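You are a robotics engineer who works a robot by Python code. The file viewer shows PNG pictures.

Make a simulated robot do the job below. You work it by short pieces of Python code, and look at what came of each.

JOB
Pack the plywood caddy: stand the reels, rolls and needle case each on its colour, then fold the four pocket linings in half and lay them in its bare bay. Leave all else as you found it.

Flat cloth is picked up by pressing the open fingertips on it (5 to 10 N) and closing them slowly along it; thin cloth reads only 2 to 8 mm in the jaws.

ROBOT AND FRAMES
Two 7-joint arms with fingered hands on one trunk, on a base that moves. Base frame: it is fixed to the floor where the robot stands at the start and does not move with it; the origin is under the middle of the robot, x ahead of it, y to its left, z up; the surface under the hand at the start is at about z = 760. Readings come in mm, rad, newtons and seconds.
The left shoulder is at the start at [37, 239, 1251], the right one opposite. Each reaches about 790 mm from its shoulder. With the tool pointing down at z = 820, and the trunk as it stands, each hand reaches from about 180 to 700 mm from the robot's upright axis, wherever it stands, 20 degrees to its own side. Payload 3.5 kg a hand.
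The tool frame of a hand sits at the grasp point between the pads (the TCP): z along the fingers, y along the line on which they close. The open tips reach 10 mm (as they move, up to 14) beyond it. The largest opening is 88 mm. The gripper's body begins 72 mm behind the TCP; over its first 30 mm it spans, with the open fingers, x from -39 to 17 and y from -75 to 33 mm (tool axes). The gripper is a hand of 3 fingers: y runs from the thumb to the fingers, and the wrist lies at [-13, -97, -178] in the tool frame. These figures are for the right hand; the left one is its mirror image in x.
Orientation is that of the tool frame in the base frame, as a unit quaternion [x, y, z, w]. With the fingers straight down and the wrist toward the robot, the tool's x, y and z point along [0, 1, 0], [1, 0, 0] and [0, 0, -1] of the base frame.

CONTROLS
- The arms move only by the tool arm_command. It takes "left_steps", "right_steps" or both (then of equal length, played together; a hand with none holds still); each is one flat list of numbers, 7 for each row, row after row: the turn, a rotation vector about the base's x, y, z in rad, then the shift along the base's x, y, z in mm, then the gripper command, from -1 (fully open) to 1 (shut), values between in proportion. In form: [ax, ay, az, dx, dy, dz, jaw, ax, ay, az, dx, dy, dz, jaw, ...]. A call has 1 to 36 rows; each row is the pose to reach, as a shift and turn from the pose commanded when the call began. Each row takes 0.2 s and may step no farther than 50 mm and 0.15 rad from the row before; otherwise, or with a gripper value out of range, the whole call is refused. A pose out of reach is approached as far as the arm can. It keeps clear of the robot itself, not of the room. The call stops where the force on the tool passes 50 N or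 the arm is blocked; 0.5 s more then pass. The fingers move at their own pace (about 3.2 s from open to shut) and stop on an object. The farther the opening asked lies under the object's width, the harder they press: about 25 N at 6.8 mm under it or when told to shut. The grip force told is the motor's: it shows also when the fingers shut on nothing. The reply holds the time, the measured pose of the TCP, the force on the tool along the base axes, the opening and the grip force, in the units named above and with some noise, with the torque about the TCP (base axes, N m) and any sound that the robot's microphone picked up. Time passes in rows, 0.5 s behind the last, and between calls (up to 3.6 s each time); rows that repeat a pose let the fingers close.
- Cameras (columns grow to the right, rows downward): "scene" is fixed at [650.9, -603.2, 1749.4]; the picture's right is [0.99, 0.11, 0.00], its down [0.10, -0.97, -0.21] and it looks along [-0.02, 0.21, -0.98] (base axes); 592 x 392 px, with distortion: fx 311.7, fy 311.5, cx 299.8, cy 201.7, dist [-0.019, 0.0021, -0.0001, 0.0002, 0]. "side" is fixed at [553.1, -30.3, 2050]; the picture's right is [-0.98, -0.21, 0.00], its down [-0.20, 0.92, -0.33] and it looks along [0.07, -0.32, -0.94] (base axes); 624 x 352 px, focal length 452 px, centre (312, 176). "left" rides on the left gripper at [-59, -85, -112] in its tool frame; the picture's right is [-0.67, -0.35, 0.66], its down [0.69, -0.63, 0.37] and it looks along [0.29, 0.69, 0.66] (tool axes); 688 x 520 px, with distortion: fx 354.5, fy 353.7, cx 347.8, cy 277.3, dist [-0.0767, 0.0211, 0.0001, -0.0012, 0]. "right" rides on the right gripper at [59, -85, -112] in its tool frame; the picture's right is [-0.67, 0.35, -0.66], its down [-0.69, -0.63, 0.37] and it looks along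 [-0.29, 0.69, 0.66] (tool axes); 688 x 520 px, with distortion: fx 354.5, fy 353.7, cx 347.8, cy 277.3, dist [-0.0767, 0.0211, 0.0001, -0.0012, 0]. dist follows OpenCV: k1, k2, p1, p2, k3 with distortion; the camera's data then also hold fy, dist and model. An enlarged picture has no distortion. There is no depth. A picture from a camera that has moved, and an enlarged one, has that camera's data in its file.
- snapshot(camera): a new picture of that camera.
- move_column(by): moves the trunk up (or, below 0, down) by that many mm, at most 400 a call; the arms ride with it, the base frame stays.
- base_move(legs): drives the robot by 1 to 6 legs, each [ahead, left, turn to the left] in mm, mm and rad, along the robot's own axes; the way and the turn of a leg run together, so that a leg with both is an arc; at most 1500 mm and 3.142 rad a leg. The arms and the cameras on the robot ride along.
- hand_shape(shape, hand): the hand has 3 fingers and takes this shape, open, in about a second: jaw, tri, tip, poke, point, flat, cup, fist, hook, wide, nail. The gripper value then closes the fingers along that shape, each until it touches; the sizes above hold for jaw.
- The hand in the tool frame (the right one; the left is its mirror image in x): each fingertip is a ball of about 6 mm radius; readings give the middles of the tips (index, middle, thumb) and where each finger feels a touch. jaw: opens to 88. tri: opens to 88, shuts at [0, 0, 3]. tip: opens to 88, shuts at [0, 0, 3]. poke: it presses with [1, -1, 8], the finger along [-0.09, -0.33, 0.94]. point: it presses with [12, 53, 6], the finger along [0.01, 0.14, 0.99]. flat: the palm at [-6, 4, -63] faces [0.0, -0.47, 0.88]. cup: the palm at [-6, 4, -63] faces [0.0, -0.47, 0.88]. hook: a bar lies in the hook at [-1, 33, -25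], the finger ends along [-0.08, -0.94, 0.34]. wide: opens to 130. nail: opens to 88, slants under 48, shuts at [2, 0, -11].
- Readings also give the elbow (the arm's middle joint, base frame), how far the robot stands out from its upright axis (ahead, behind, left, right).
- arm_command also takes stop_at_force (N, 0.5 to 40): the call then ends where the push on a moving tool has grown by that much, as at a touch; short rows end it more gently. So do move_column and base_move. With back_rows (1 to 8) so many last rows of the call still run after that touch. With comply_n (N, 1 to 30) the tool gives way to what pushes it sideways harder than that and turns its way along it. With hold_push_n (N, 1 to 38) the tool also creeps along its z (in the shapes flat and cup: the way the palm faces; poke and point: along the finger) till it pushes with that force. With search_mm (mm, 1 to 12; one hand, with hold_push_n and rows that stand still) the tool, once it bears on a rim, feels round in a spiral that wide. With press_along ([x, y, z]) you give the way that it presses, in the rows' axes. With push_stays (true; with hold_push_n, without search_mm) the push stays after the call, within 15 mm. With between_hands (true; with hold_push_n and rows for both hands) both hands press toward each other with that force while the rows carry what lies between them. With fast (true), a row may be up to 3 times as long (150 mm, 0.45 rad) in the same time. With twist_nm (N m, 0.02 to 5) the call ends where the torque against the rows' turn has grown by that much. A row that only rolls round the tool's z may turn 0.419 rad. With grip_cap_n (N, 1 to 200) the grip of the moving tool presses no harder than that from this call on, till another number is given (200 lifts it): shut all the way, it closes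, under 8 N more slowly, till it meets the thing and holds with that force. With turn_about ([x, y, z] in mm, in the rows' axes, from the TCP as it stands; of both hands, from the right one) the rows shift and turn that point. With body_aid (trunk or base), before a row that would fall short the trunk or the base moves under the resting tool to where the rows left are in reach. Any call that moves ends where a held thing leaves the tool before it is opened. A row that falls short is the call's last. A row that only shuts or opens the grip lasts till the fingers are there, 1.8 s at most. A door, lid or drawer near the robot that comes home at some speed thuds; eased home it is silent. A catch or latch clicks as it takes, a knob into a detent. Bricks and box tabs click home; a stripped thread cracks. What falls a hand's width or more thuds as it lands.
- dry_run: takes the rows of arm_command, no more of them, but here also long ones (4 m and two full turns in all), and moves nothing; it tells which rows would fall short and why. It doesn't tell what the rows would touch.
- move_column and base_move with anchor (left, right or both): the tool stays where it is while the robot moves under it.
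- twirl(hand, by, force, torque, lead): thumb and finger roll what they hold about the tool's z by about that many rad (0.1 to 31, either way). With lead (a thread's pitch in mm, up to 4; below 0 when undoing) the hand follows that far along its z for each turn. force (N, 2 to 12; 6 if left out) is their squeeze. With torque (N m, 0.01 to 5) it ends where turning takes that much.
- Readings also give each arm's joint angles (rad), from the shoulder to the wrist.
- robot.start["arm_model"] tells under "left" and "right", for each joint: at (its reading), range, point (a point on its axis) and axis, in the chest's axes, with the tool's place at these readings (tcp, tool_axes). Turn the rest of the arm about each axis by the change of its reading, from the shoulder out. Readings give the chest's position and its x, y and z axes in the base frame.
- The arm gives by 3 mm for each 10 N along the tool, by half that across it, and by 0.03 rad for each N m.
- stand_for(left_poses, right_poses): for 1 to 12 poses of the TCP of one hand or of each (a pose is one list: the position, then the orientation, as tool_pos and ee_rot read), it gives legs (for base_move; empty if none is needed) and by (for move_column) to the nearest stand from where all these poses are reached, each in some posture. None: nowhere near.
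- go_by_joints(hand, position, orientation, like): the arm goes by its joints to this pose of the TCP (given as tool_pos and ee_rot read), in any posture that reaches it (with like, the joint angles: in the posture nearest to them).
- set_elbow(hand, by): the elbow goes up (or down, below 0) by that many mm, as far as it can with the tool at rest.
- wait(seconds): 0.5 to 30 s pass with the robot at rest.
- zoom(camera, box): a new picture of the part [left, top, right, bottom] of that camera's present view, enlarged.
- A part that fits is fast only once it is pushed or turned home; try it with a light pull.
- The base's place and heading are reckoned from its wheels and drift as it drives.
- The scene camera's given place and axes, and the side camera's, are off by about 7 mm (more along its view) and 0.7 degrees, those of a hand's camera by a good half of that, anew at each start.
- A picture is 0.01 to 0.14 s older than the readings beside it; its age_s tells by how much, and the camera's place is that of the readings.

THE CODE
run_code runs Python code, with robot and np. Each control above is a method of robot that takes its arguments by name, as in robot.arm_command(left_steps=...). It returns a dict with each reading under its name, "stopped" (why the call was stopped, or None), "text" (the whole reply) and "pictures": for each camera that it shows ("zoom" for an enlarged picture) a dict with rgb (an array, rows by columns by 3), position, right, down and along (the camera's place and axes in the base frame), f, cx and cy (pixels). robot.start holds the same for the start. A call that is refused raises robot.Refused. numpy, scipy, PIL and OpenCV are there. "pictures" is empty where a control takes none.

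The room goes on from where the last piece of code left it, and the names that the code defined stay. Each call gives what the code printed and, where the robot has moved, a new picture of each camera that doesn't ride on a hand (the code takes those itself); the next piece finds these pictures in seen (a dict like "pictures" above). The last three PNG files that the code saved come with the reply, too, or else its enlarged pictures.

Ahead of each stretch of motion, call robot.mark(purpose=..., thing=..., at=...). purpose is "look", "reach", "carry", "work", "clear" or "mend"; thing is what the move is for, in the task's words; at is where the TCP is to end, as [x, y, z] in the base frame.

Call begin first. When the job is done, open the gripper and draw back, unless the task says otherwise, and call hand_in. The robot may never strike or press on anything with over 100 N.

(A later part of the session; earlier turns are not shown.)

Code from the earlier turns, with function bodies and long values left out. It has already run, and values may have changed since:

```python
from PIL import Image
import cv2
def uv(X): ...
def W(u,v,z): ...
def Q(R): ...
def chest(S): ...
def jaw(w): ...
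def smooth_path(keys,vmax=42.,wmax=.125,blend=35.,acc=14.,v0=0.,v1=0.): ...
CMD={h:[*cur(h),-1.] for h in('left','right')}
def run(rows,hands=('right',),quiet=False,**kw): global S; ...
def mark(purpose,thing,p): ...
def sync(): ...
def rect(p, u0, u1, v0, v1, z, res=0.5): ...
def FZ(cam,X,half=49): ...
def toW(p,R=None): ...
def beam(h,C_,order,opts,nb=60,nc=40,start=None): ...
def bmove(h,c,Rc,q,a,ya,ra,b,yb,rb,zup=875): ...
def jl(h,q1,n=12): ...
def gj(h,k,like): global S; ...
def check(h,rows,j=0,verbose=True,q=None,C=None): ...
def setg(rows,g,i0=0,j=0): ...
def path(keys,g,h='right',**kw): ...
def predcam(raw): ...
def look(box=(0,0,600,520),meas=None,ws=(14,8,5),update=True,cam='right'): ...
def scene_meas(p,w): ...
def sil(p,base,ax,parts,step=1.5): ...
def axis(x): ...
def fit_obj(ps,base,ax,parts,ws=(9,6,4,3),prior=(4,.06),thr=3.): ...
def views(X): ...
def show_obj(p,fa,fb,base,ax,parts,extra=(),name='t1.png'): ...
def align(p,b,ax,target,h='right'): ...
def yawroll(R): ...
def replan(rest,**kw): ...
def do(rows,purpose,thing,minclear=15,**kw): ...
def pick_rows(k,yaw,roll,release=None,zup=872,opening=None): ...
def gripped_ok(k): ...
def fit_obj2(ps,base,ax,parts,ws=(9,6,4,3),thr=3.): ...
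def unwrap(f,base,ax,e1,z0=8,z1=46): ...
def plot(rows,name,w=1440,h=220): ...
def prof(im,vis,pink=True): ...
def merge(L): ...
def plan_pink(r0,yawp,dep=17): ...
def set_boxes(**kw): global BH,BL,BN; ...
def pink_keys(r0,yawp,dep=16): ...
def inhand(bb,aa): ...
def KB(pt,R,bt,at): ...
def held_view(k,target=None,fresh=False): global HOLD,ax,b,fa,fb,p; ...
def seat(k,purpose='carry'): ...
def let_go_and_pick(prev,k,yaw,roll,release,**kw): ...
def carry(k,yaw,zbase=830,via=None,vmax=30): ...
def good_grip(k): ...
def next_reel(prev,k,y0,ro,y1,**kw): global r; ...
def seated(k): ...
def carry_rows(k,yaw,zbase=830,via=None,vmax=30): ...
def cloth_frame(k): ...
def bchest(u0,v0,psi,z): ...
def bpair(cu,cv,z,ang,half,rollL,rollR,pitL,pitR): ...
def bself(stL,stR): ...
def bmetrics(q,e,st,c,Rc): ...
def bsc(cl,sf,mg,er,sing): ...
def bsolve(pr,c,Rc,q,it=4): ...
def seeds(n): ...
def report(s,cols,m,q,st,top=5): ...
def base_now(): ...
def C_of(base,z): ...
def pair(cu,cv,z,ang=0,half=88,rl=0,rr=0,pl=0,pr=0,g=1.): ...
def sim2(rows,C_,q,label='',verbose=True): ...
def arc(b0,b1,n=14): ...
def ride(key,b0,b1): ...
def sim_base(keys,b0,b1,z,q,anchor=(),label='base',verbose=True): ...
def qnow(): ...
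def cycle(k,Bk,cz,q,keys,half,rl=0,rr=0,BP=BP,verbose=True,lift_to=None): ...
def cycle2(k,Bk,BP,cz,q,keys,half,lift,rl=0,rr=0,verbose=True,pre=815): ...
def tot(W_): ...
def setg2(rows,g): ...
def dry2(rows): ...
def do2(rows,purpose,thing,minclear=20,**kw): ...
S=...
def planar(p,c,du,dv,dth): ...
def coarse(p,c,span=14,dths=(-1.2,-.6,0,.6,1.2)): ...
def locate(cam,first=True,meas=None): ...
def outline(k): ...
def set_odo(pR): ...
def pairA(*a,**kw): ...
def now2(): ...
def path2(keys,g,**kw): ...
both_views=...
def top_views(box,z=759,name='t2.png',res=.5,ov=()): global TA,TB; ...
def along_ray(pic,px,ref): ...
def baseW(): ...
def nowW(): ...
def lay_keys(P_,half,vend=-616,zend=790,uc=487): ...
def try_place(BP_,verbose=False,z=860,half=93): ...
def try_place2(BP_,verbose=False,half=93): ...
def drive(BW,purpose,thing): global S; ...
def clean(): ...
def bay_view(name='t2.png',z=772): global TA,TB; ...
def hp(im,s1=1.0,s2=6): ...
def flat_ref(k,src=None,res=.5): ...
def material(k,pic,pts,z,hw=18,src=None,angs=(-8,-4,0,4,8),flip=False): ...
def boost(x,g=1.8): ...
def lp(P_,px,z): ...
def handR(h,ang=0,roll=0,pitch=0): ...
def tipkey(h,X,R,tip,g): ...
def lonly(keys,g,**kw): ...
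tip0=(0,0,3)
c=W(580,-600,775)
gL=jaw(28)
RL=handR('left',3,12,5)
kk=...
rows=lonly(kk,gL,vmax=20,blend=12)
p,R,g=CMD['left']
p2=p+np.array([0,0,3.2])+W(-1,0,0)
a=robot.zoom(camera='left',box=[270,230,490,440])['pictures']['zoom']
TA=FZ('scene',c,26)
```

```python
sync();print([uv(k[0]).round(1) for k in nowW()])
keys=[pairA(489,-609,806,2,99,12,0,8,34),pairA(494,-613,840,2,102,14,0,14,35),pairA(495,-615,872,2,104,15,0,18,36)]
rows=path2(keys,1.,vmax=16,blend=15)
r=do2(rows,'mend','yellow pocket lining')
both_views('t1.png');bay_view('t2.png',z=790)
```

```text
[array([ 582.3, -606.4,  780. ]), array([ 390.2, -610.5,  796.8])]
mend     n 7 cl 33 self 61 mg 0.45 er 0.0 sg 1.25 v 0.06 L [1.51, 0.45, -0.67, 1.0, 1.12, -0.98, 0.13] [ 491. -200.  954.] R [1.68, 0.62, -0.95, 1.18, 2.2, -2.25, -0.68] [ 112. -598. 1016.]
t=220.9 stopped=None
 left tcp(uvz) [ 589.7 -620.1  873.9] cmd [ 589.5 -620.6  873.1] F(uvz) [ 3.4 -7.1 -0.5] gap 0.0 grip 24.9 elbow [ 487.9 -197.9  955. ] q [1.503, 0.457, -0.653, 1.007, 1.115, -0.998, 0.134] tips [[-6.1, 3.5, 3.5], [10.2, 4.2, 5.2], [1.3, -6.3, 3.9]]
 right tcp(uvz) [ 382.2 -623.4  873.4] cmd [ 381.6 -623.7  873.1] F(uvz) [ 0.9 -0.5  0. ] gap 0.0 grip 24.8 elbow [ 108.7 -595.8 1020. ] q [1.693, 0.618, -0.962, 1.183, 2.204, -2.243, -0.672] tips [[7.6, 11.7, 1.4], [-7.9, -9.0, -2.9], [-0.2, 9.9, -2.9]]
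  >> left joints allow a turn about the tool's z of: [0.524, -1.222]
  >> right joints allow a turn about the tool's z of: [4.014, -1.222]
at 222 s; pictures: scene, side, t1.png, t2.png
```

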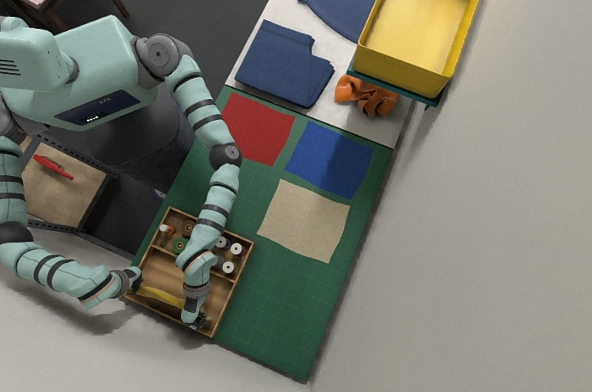

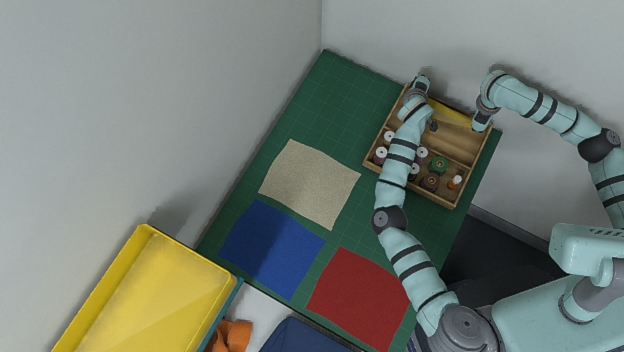

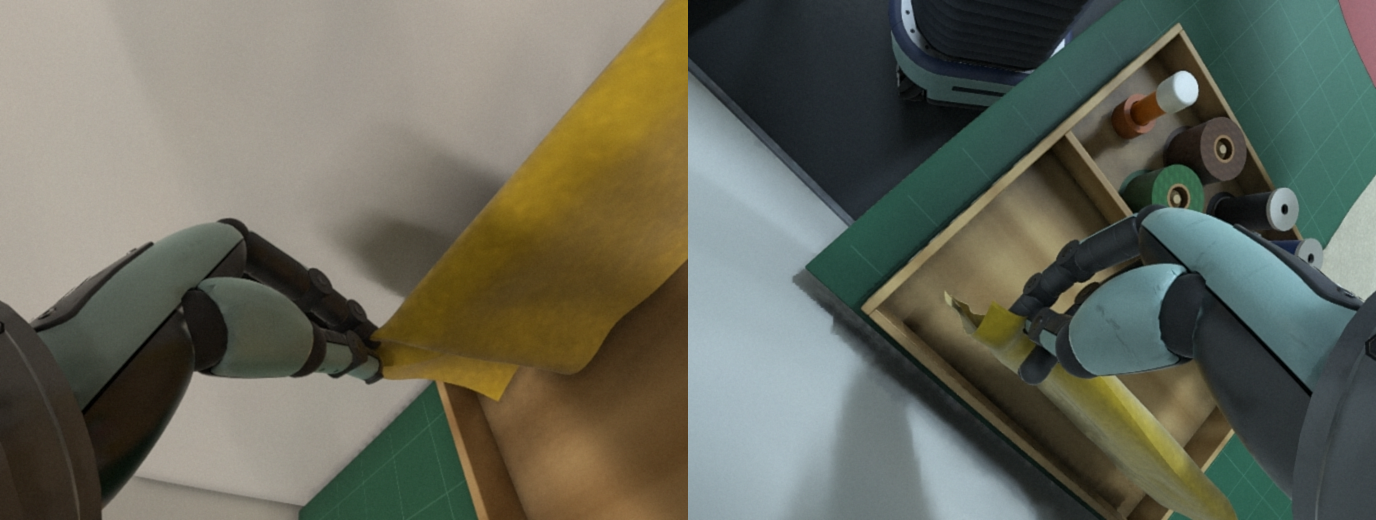

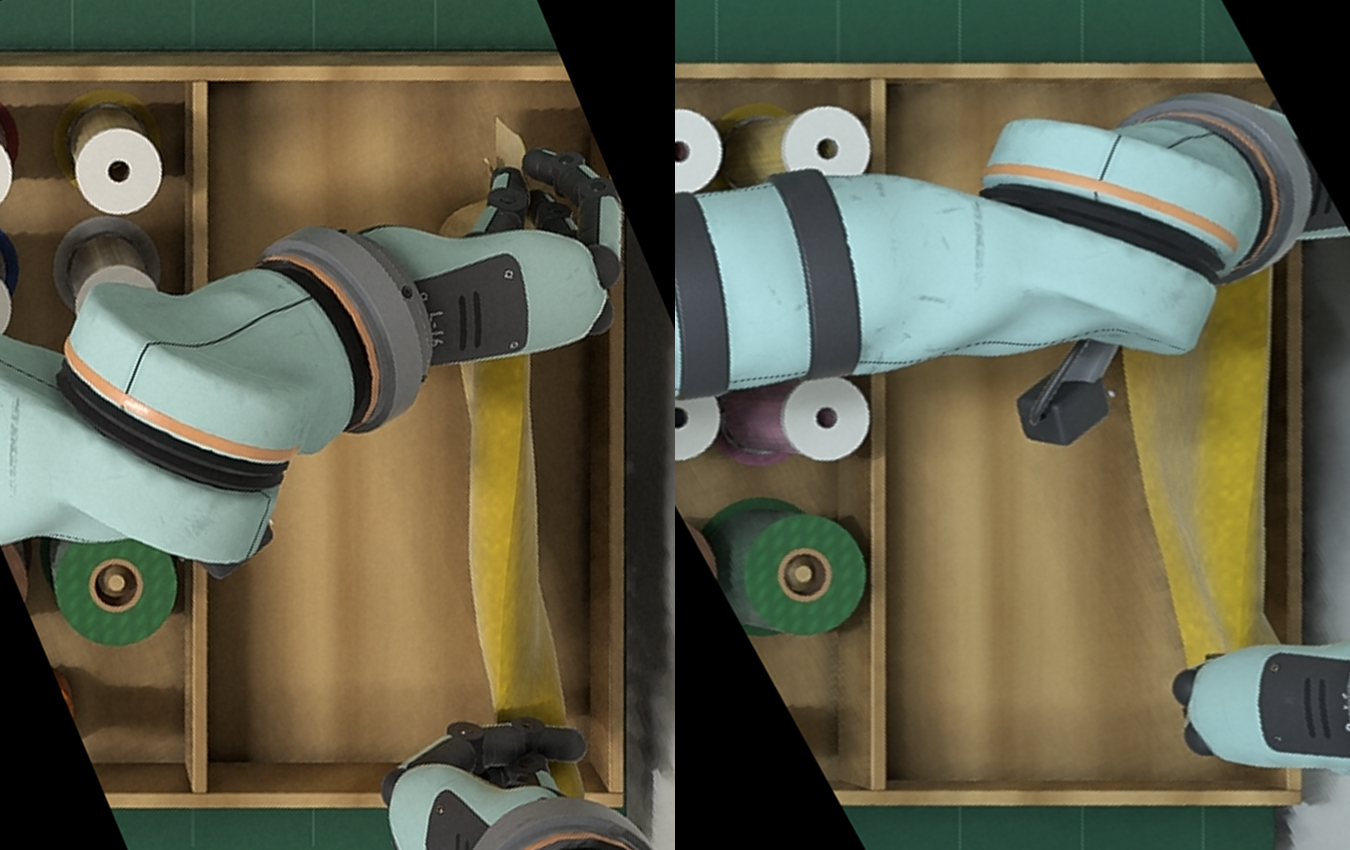

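```python
a=robot.zoom(camera='left',box=[350,220,688,470])['pictures']['zoom'];b_=robot.zoom(camera='right',box=[230,250,590,520])['pictures']['zoom']
Image.fromarray(boost(a['rgb'],1.7)).resize((1200,900),Image.LANCZOS).save('t1.png');Image.fromarray(boost(b_['rgb'],1.3)).resize((1200,900),Image.LANCZOS).save('t2.png')
c=W(585,-610,800);TA=FZ('scene',c,26);TB=FZ('side',W(480,-620,820),66)
Image.fromarray(np.hstack([cv2.resize(boost(TA['rgb'],1.4),(900,900*TA['rgb'].shape[0]//TA['rgb'].shape[1]))[:500],cv2.resize(boost(TB['rgb'],1.3),(900,900*TB['rgb'].shape[0]//TB['rgb'].shape[1]))[:500]])).save('t3.png')
ZL,ZR=predcam(a),predcam(b_)
```

```text
at 222 s; pictures: t1.png, t2.png, t3.png
```

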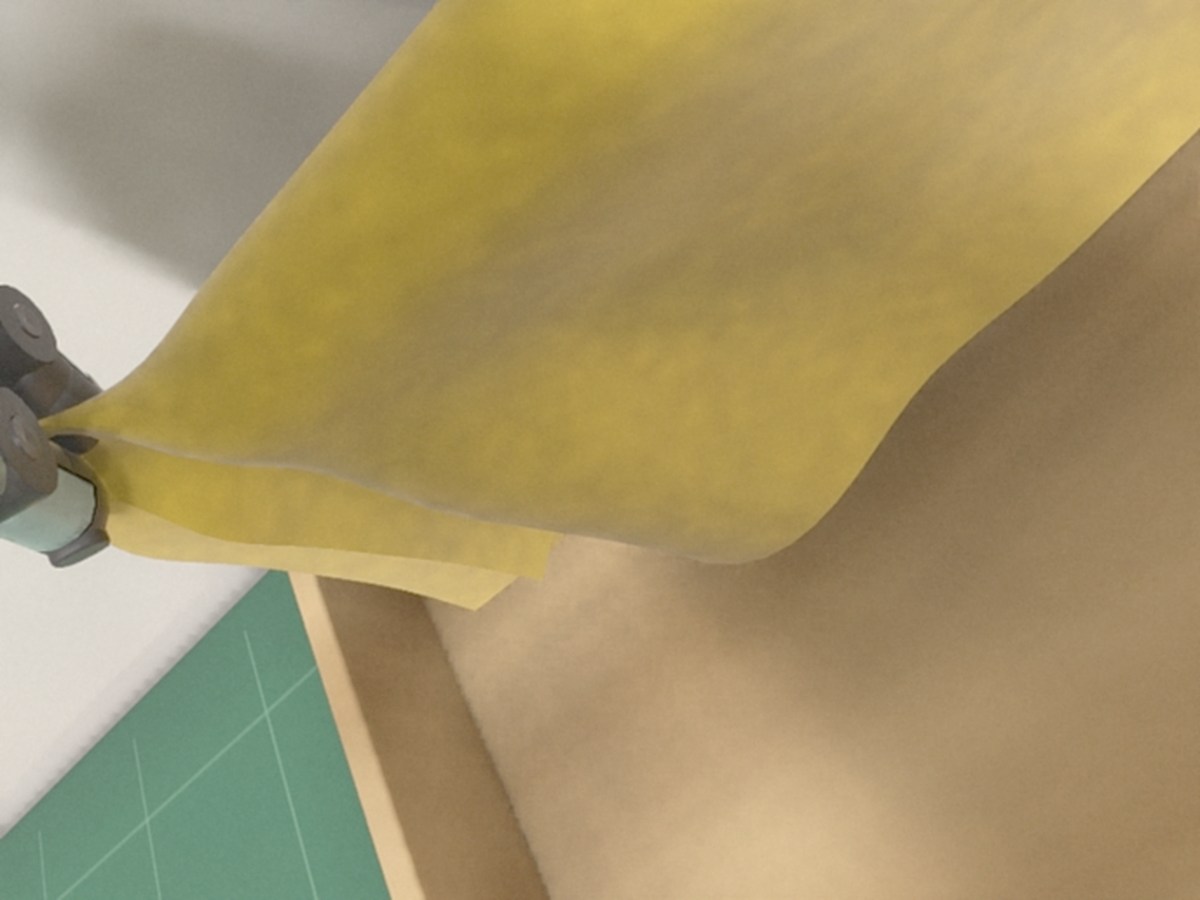

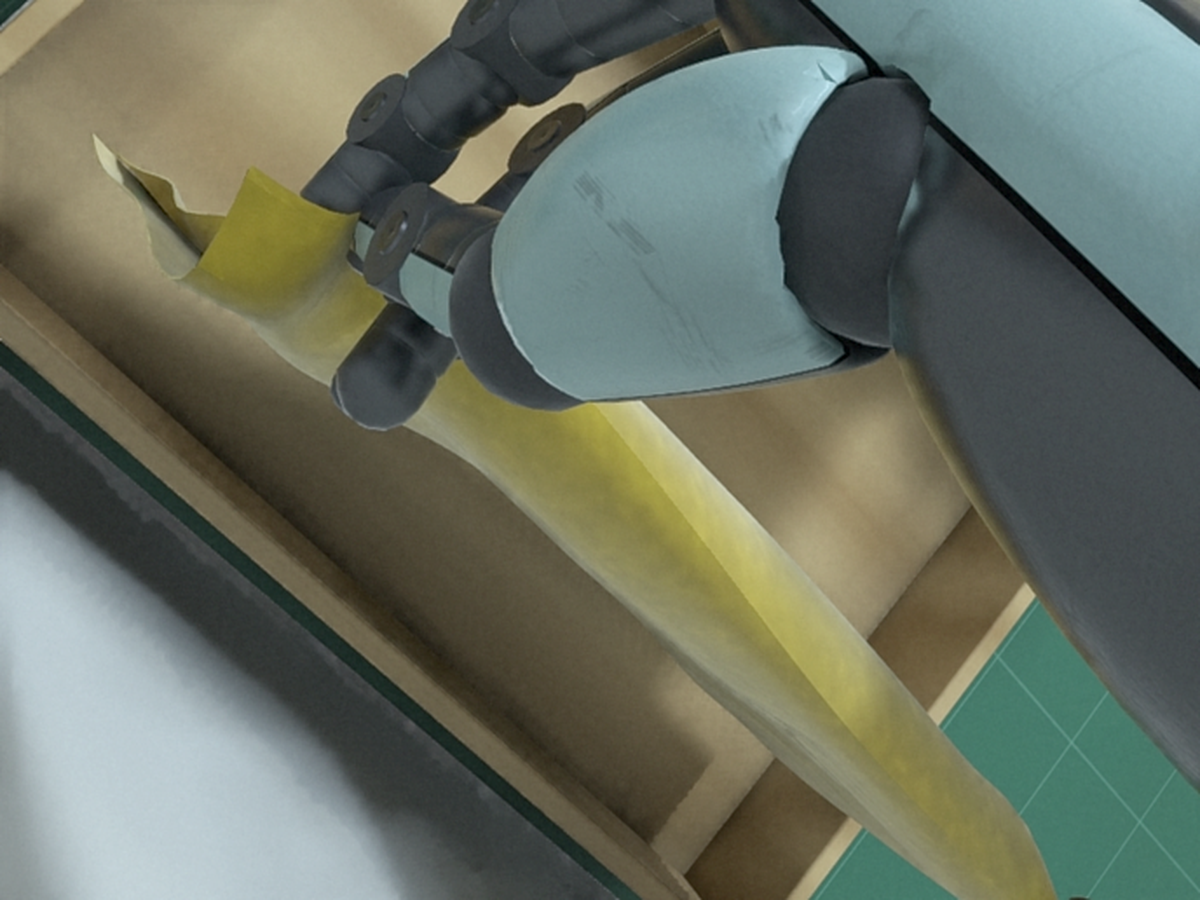

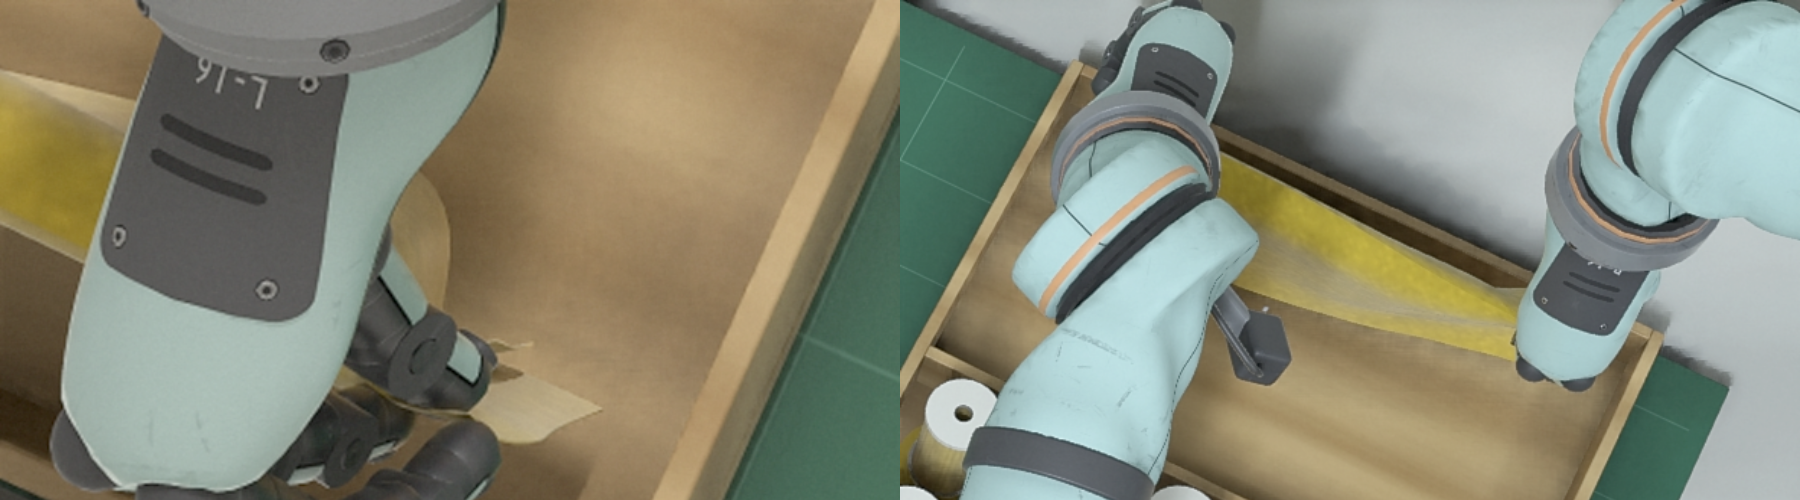

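```python
keys=[pairA(495,-634,868,2,105.5,16,0,28,43),pairA(495,-634,857,2,106,16,0,28,43)]
rows=path2(keys,1.,vmax=14,blend=8)
q,w=sim2(rows,chest(S),qnow(),'a')
k2=[keys[-1],pairA(495,-620,843,2,106,16,0,25,40),pairA(495,-580,810,2,106,16,0,14,30),pairA(495,-536,792,2,106,16,0,4,19)]
rows2=setg2(smooth_path(k2,vmax=15,blend=15),1.)
q,w=sim2(rows2,chest(S),q,'b');print(dry2(rows+rows2))
```

```text
a        n 3 cl 33 self 77 mg 0.63 er 0.0 sg 1.24 v 0.14 L [1.43, 0.42, -0.65, 0.98, 0.95, -0.7, 0.08] [ 483. -196.  929.] R [1.65, 0.62, -0.97, 1.22, 2.05, -2.21, -0.7] [ 108. -599. 1006.]
b        n 9 cl 32 self 79 mg 0.63 er 0.0 sg 1.25 v 0.07 L [1.34, 0.56, -0.71, 1.21, 1.16, -1.22, 0.23] [ 509. -153.  919.] R [1.5, 0.54, -0.9, 1.23, 2.23, -2.09, -0.71] [ 109. -587.  957.]
True
at 222 s; pictures: scene, side
```

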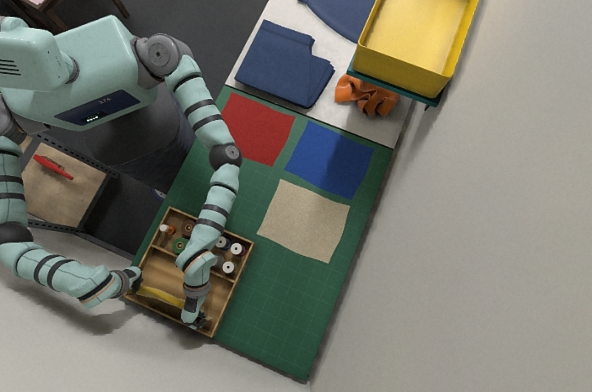

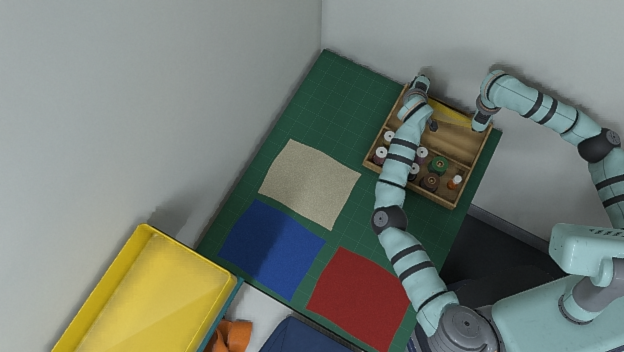

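```python
r=do2(rows,'carry','yellow pocket lining')
both_views('t1.png');bay_view('t2.png',z=780)
```

```text
carry    n 3 cl 33 self 77 mg 0.63 er 0.0 sg 1.24 v 0.14 L [1.43, 0.42, -0.65, 0.98, 0.95, -0.7, 0.08] [ 483. -196.  929.] R [1.65, 0.62, -0.97, 1.22, 2.05, -2.21, -0.7] [ 108. -599. 1006.]
t=223.1 stopped=None
 left tcp(uvz) [ 590.8 -640.   857.9] cmd [ 591.2 -639.6  858.1] F(uvz) [-2.6  0.9 -0.2] gap 0.0 grip 24.8 elbow [ 481.4 -193.5  930. ] q [1.424, 0.426, -0.639, 1.0, 0.963, -0.721, 0.077] tips [[-6.2, 1.4, 2.1], [10.2, 4.2, 5.2], [2.1, -7.2, 3.9]]
 right tcp(uvz) [ 379.4 -643.5  858.1] cmd [ 379.2 -642.8  858.1] F(uvz) [1.1 0.  1.9] gap 0.0 grip 25.6 elbow [ 103.3 -598.4 1009. ] q [1.655, 0.628, -0.977, 1.236, 2.047, -2.208, -0.686] tips [[7.6, 11.7, 1.4], [-7.9, -9.0, -2.9], [-0.2, 10.5, -3.8]]
  >> left joints allow a turn about the tool's z of: [0.698, -1.222]
  >> right joints allow a turn about the tool's z of: [4.014, -1.396]
at 223 s; pictures: scene, side, t1.png, t2.png
```

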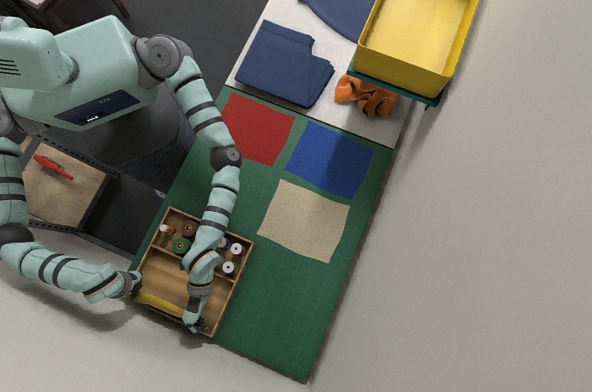

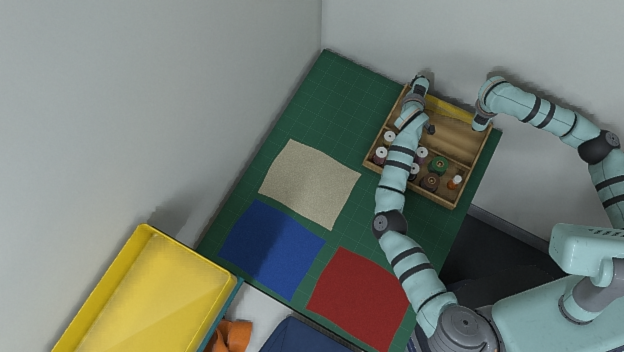

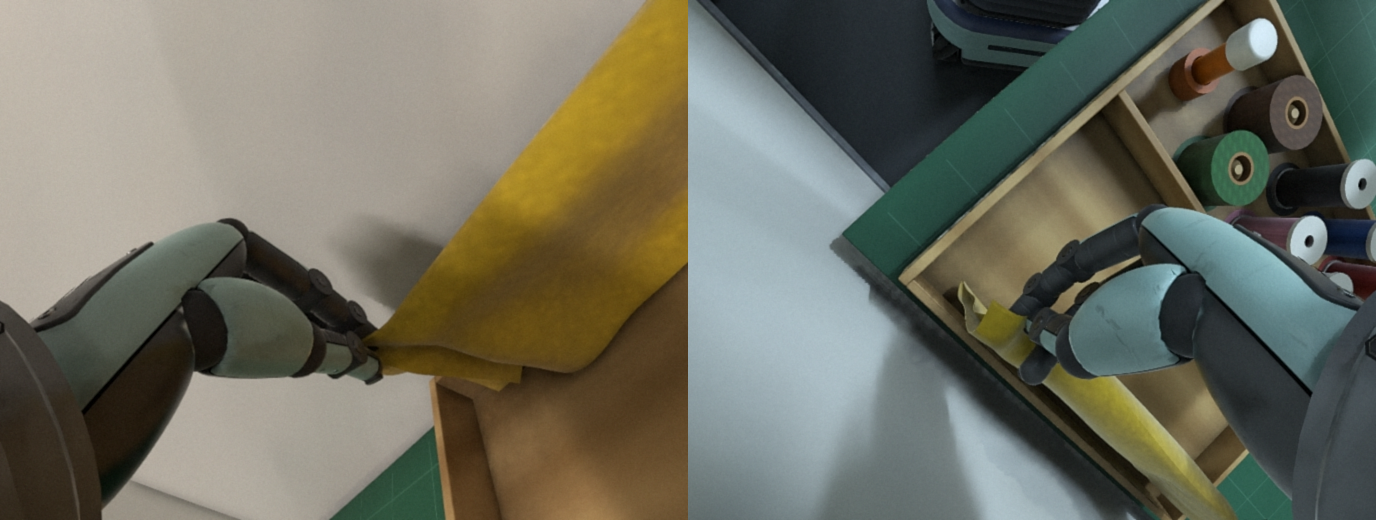

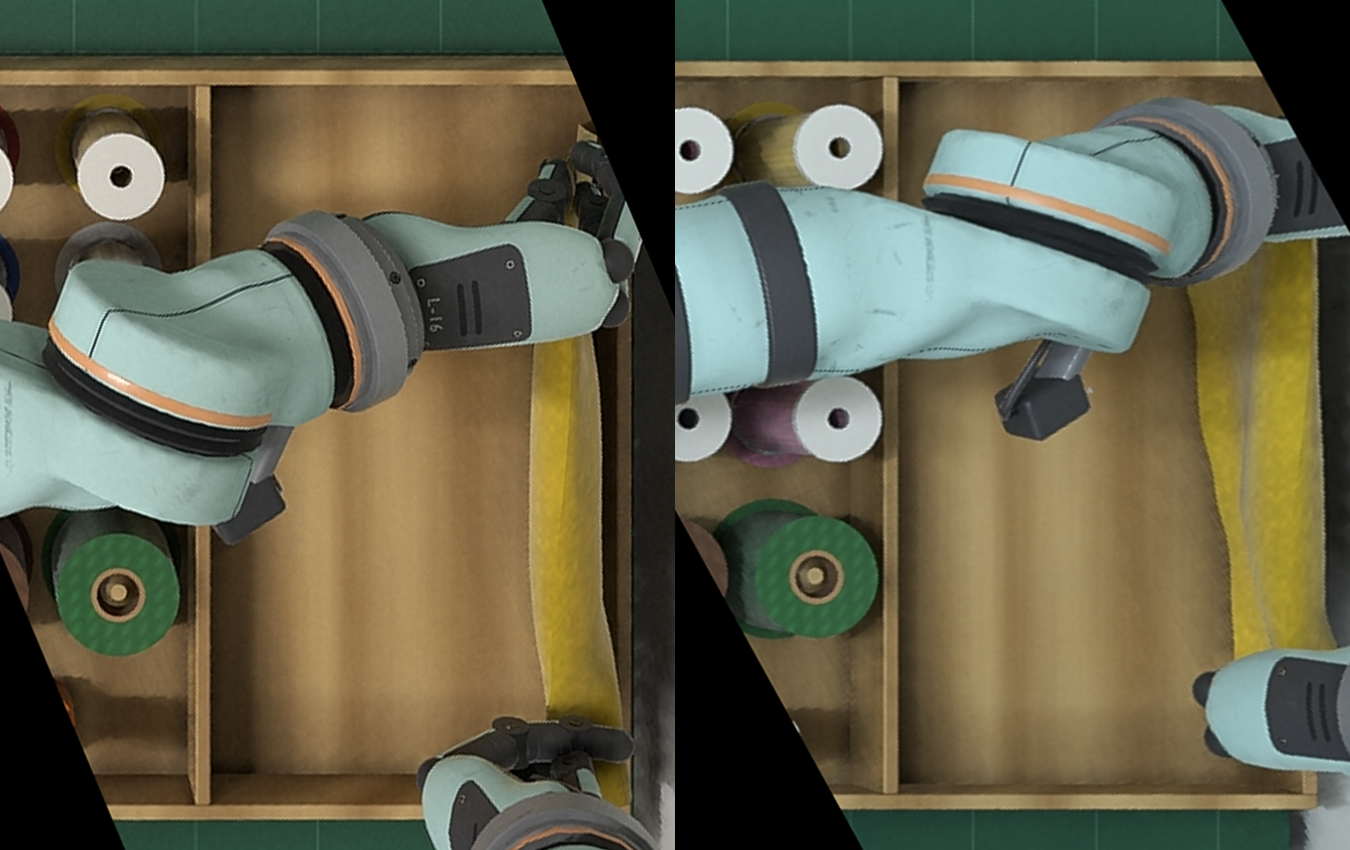

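```python
r=do2(rows2,'work','yellow pocket lining')
both_views('t1.png');bay_view('t2.png',z=772)
```

```text
work     n 9 cl 32 self 79 mg 0.63 er 0.0 sg 1.25 v 0.07 L [1.34, 0.56, -0.71, 1.22, 1.15, -1.22, 0.23] [ 509. -153.  917.] R [1.5, 0.54, -0.9, 1.23, 2.23, -2.09, -0.7] [ 109. -588.  957.]
t=225.5 stopped=None
 left tcp(uvz) [ 592.7 -541.3  793.6] cmd [ 593.1 -541.6  793.1] F(uvz) [-2.  -0.3 -0.4] gap 0.0 grip 25.4 elbow [ 508.7 -148.9  923. ] q [1.347, 0.585, -0.731, 1.232, 1.169, -1.213, 0.248] tips [[-4.7, 1.7, 3.2], [10.2, 4.2, 5.2], [1.6, -6.2, 3.9]]
 right tcp(uvz) [ 381.5 -544.6  793.1] cmd [ 381.1 -544.8  793.1] F(uvz) [ 1.  -0.3  0.3] gap 0.0 grip 24.9 elbow [ 105.9 -586.2  960. ] q [1.513, 0.539, -0.911, 1.232, 2.236, -2.082, -0.696] tips [[7.6, 11.7, 1.4], [-7.9, -9.0, -2.9], [-0.2, 10.5, -3.8]]
  >> left joints allow a turn about the tool's z of: [0.873, -1.222]
  >> right joints allow a turn about the tool's z of: [3.491, -1.396]
at 226 s; pictures: scene, side, t1.png, t2.png
```

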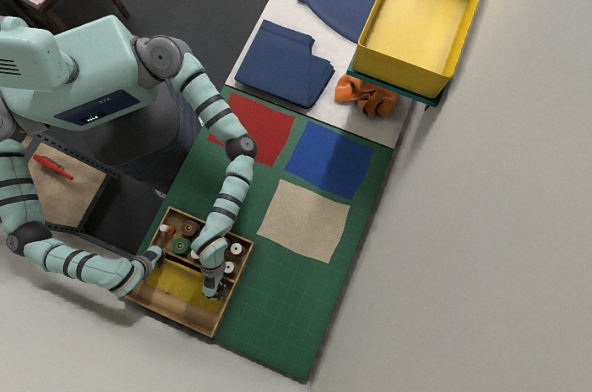

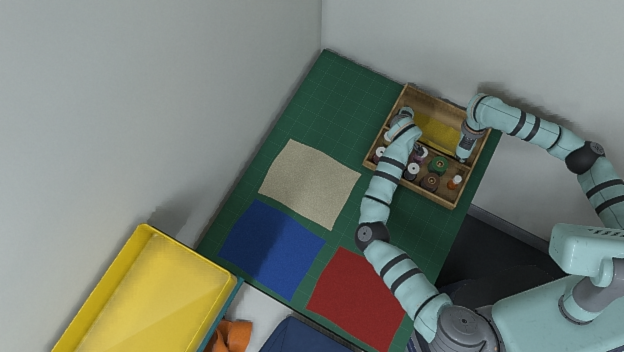

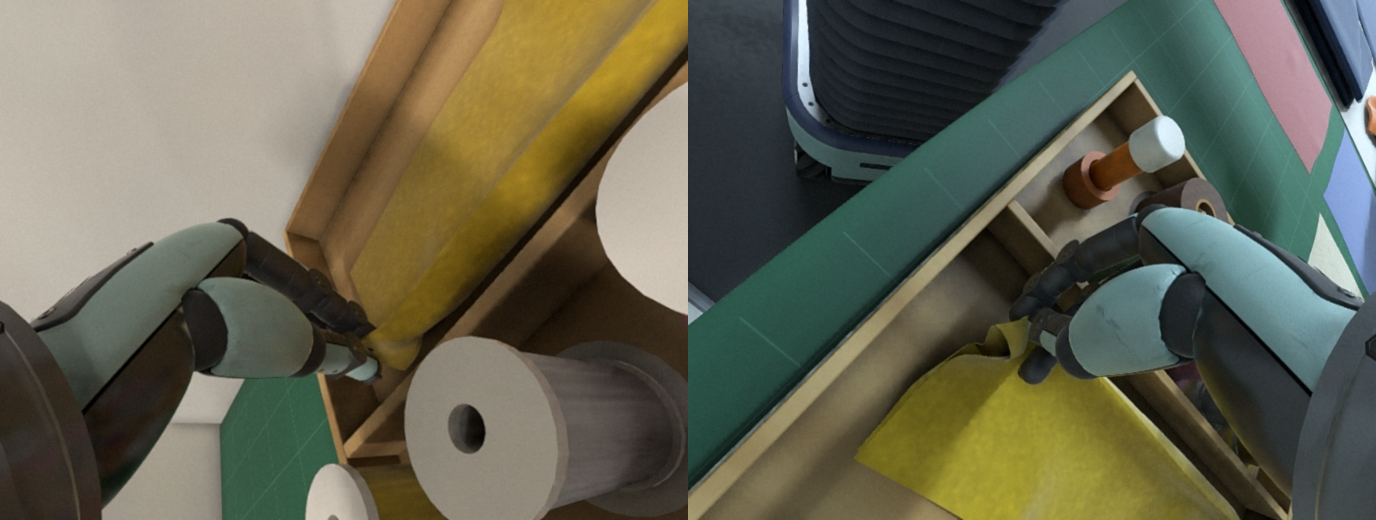

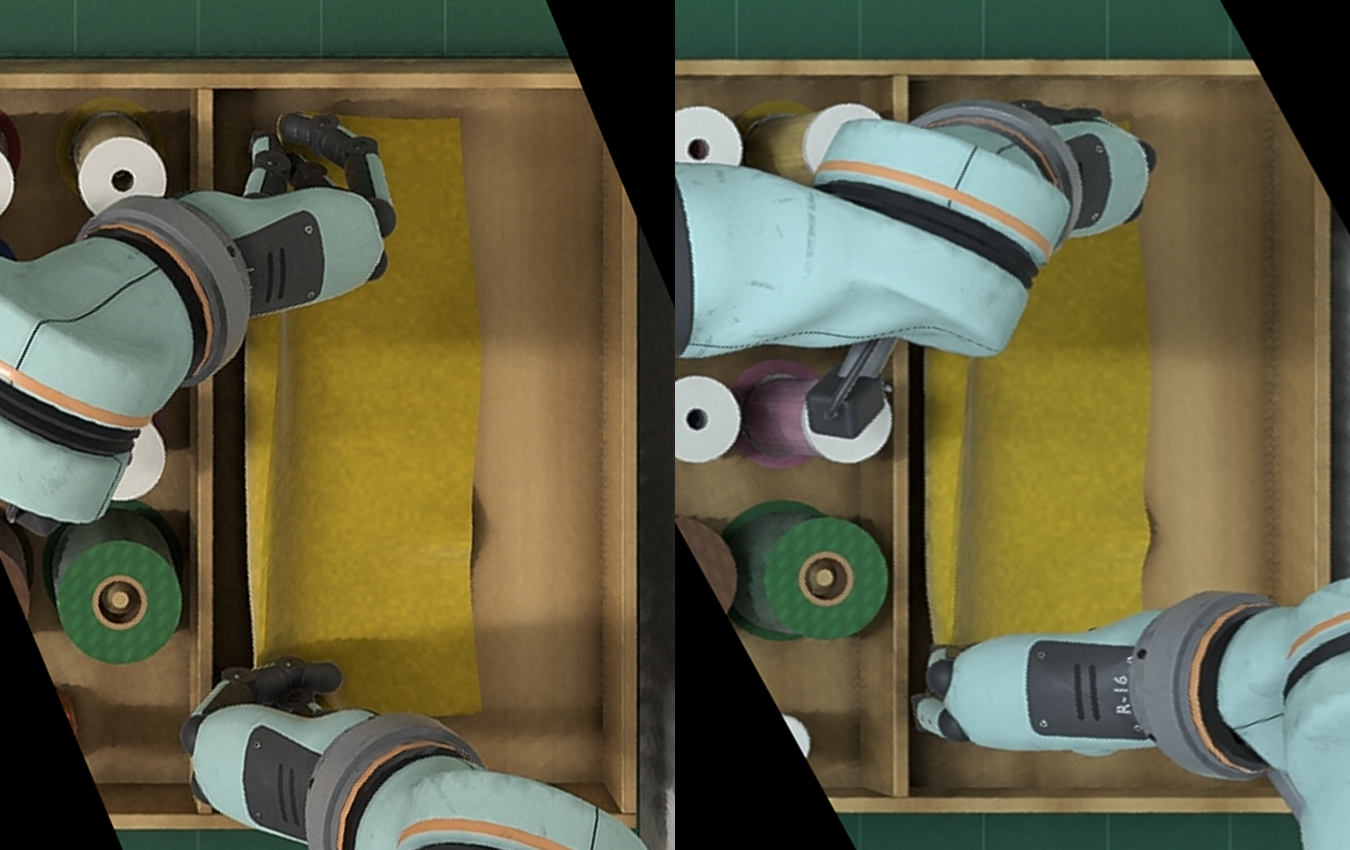

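```python
g=jaw(22)
k0=pairA(495,-540,791,2,105.5,16,0,4,19)
rows=setg2([k0],1.)+setg2([k0],g)+setg2(smooth_path([k0,pairA(495,-541,820,2,105.5,14,0,4,19),pairA(492,-520,862,2,105.5,8,0,2,18)],vmax=26,blend=15),g)
r=do2(rows,'clear','yellow pocket lining')
both_views('t1.png');bay_view('t2.png',z=772)
```

```text
clear    n 7 cl 32 self 79 mg 0.44 er 0.0 sg 1.23 v 0.10 L [1.45, 0.64, -0.66, 1.22, 1.46, -1.43, 0.29] [ 524. -151.  958.] R [1.64, 0.6, -0.93, 1.29, 2.43, -2.15, -0.57] [ 113. -595. 1001.]
t=228.1 stopped=None
 left tcp(uvz) [ 589.5 -525.3  863.2] cmd [ 589.9 -525.6  863.1] F(uvz) [-0.2 -0.5  0.3] gap 23.8 grip 0.0 elbow [ 521.1 -148.3  960. ] q [1.447, 0.649, -0.656, 1.241, 1.464, -1.436, 0.297] tips [[-4.6, 16.7, 2.7], [9.2, 16.7, 3.2], [-1.2, -17.4, 2.6]]
 right tcp(uvz) [ 379.2 -528.7  862.6] cmd [ 379.  -528.7  863.1] F(uvz) [ 0.3 -0.4 -0.9] gap 22.4 grip 0.1 elbow [ 108.1 -593.9 1004. ] q [1.644, 0.597, -0.934, 1.304, 2.423, -2.143, -0.557] tips [[5.0, 17.2, 2.6], [-9.3, 16.1, 4.3], [0.6, -18.1, 2.5]]
  >> left joints allow a turn about the tool's z of: [0.698, -1.571]
  >> right joints allow a turn about the tool's z of: [2.793, -0.524]
at 228 s; pictures: scene, side, t1.png, t2.png
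```

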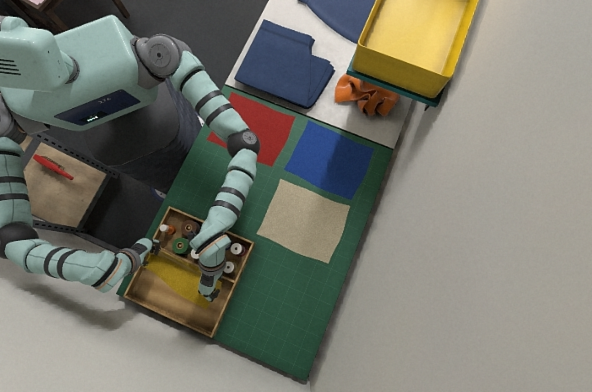

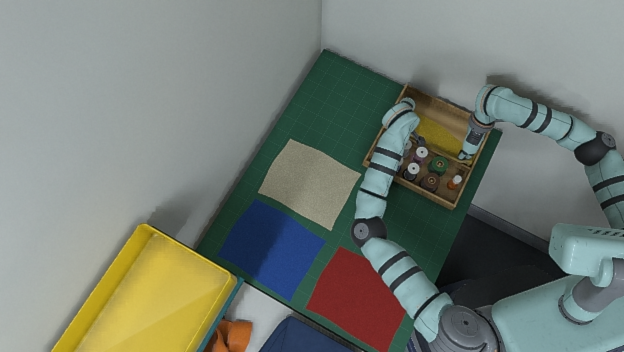

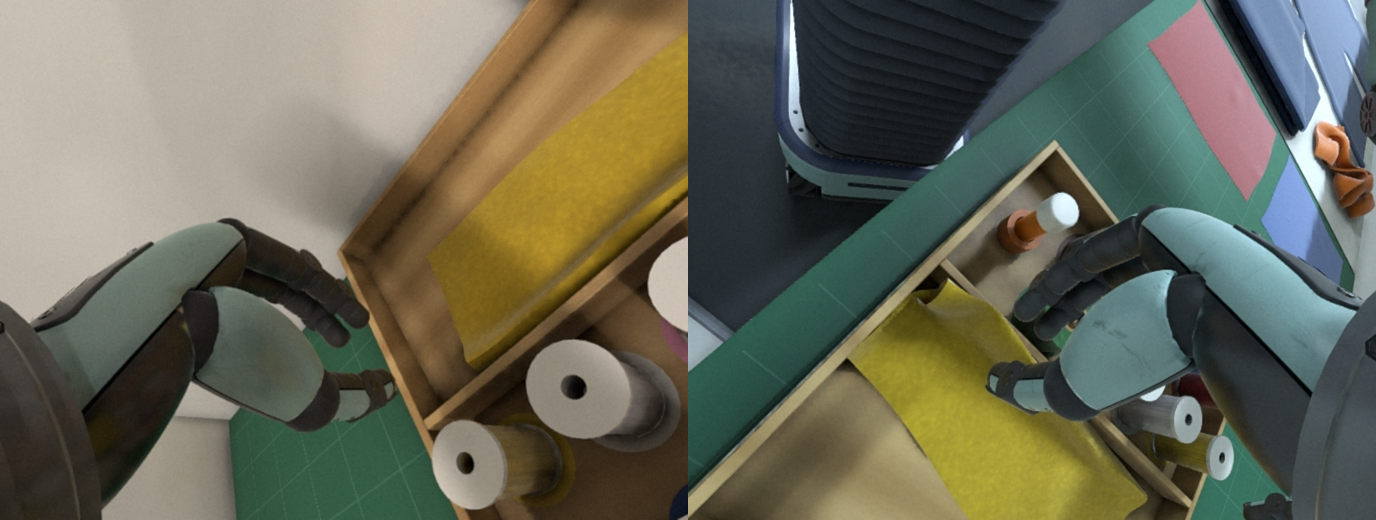

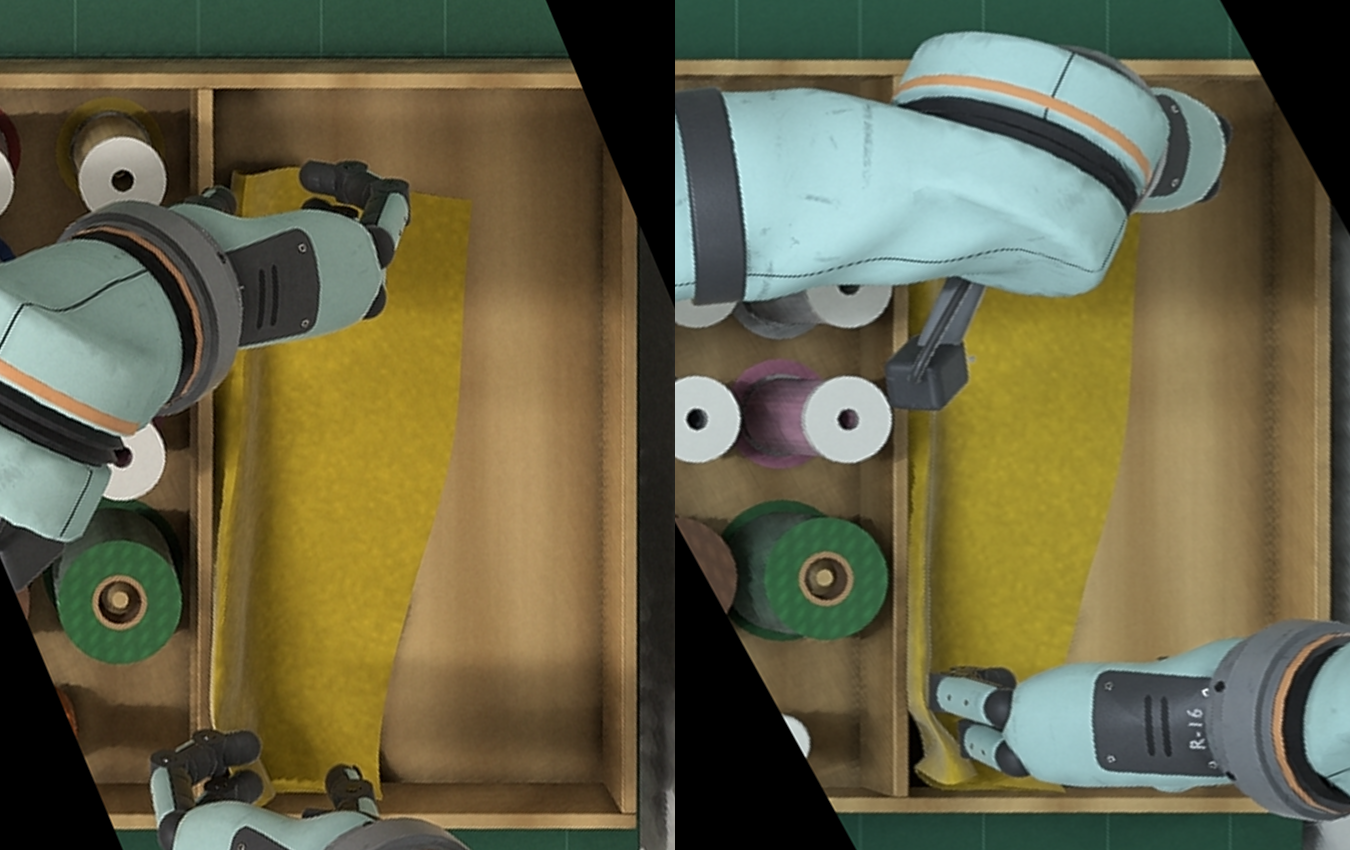

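```python
a=robot.zoom(camera='left',box=[400,0,688,400])['pictures']['zoom'];b_=robot.zoom(camera='right',box=[130,240,400,460])['pictures']['zoom']
Image.fromarray(boost(a['rgb'],1.7)).resize((1200,900),Image.LANCZOS).save('t1.png');Image.fromarray(boost(b_['rgb'],1.5)).resize((1200,900),Image.LANCZOS).save('t2.png')
c=W(375,-545,780);TA=FZ('scene',c,30);TB=FZ('side',c,32)
Image.fromarray(np.hstack([cv2.resize(boost(TA['rgb'],1.4),(900,900*TA['rgb'].shape[0]//TA['rgb'].shape[1]))[:500],cv2.resize(boost(TB['rgb'],1.3),(900,900*TB['rgb'].shape[0]//TB['rgb'].shape[1]))[:500]])).save('t3.png')
ZL,ZR=predcam(a),predcam(b_)
```

```text
at 228 s; pictures: t1.png, t2.png, t3.png
```

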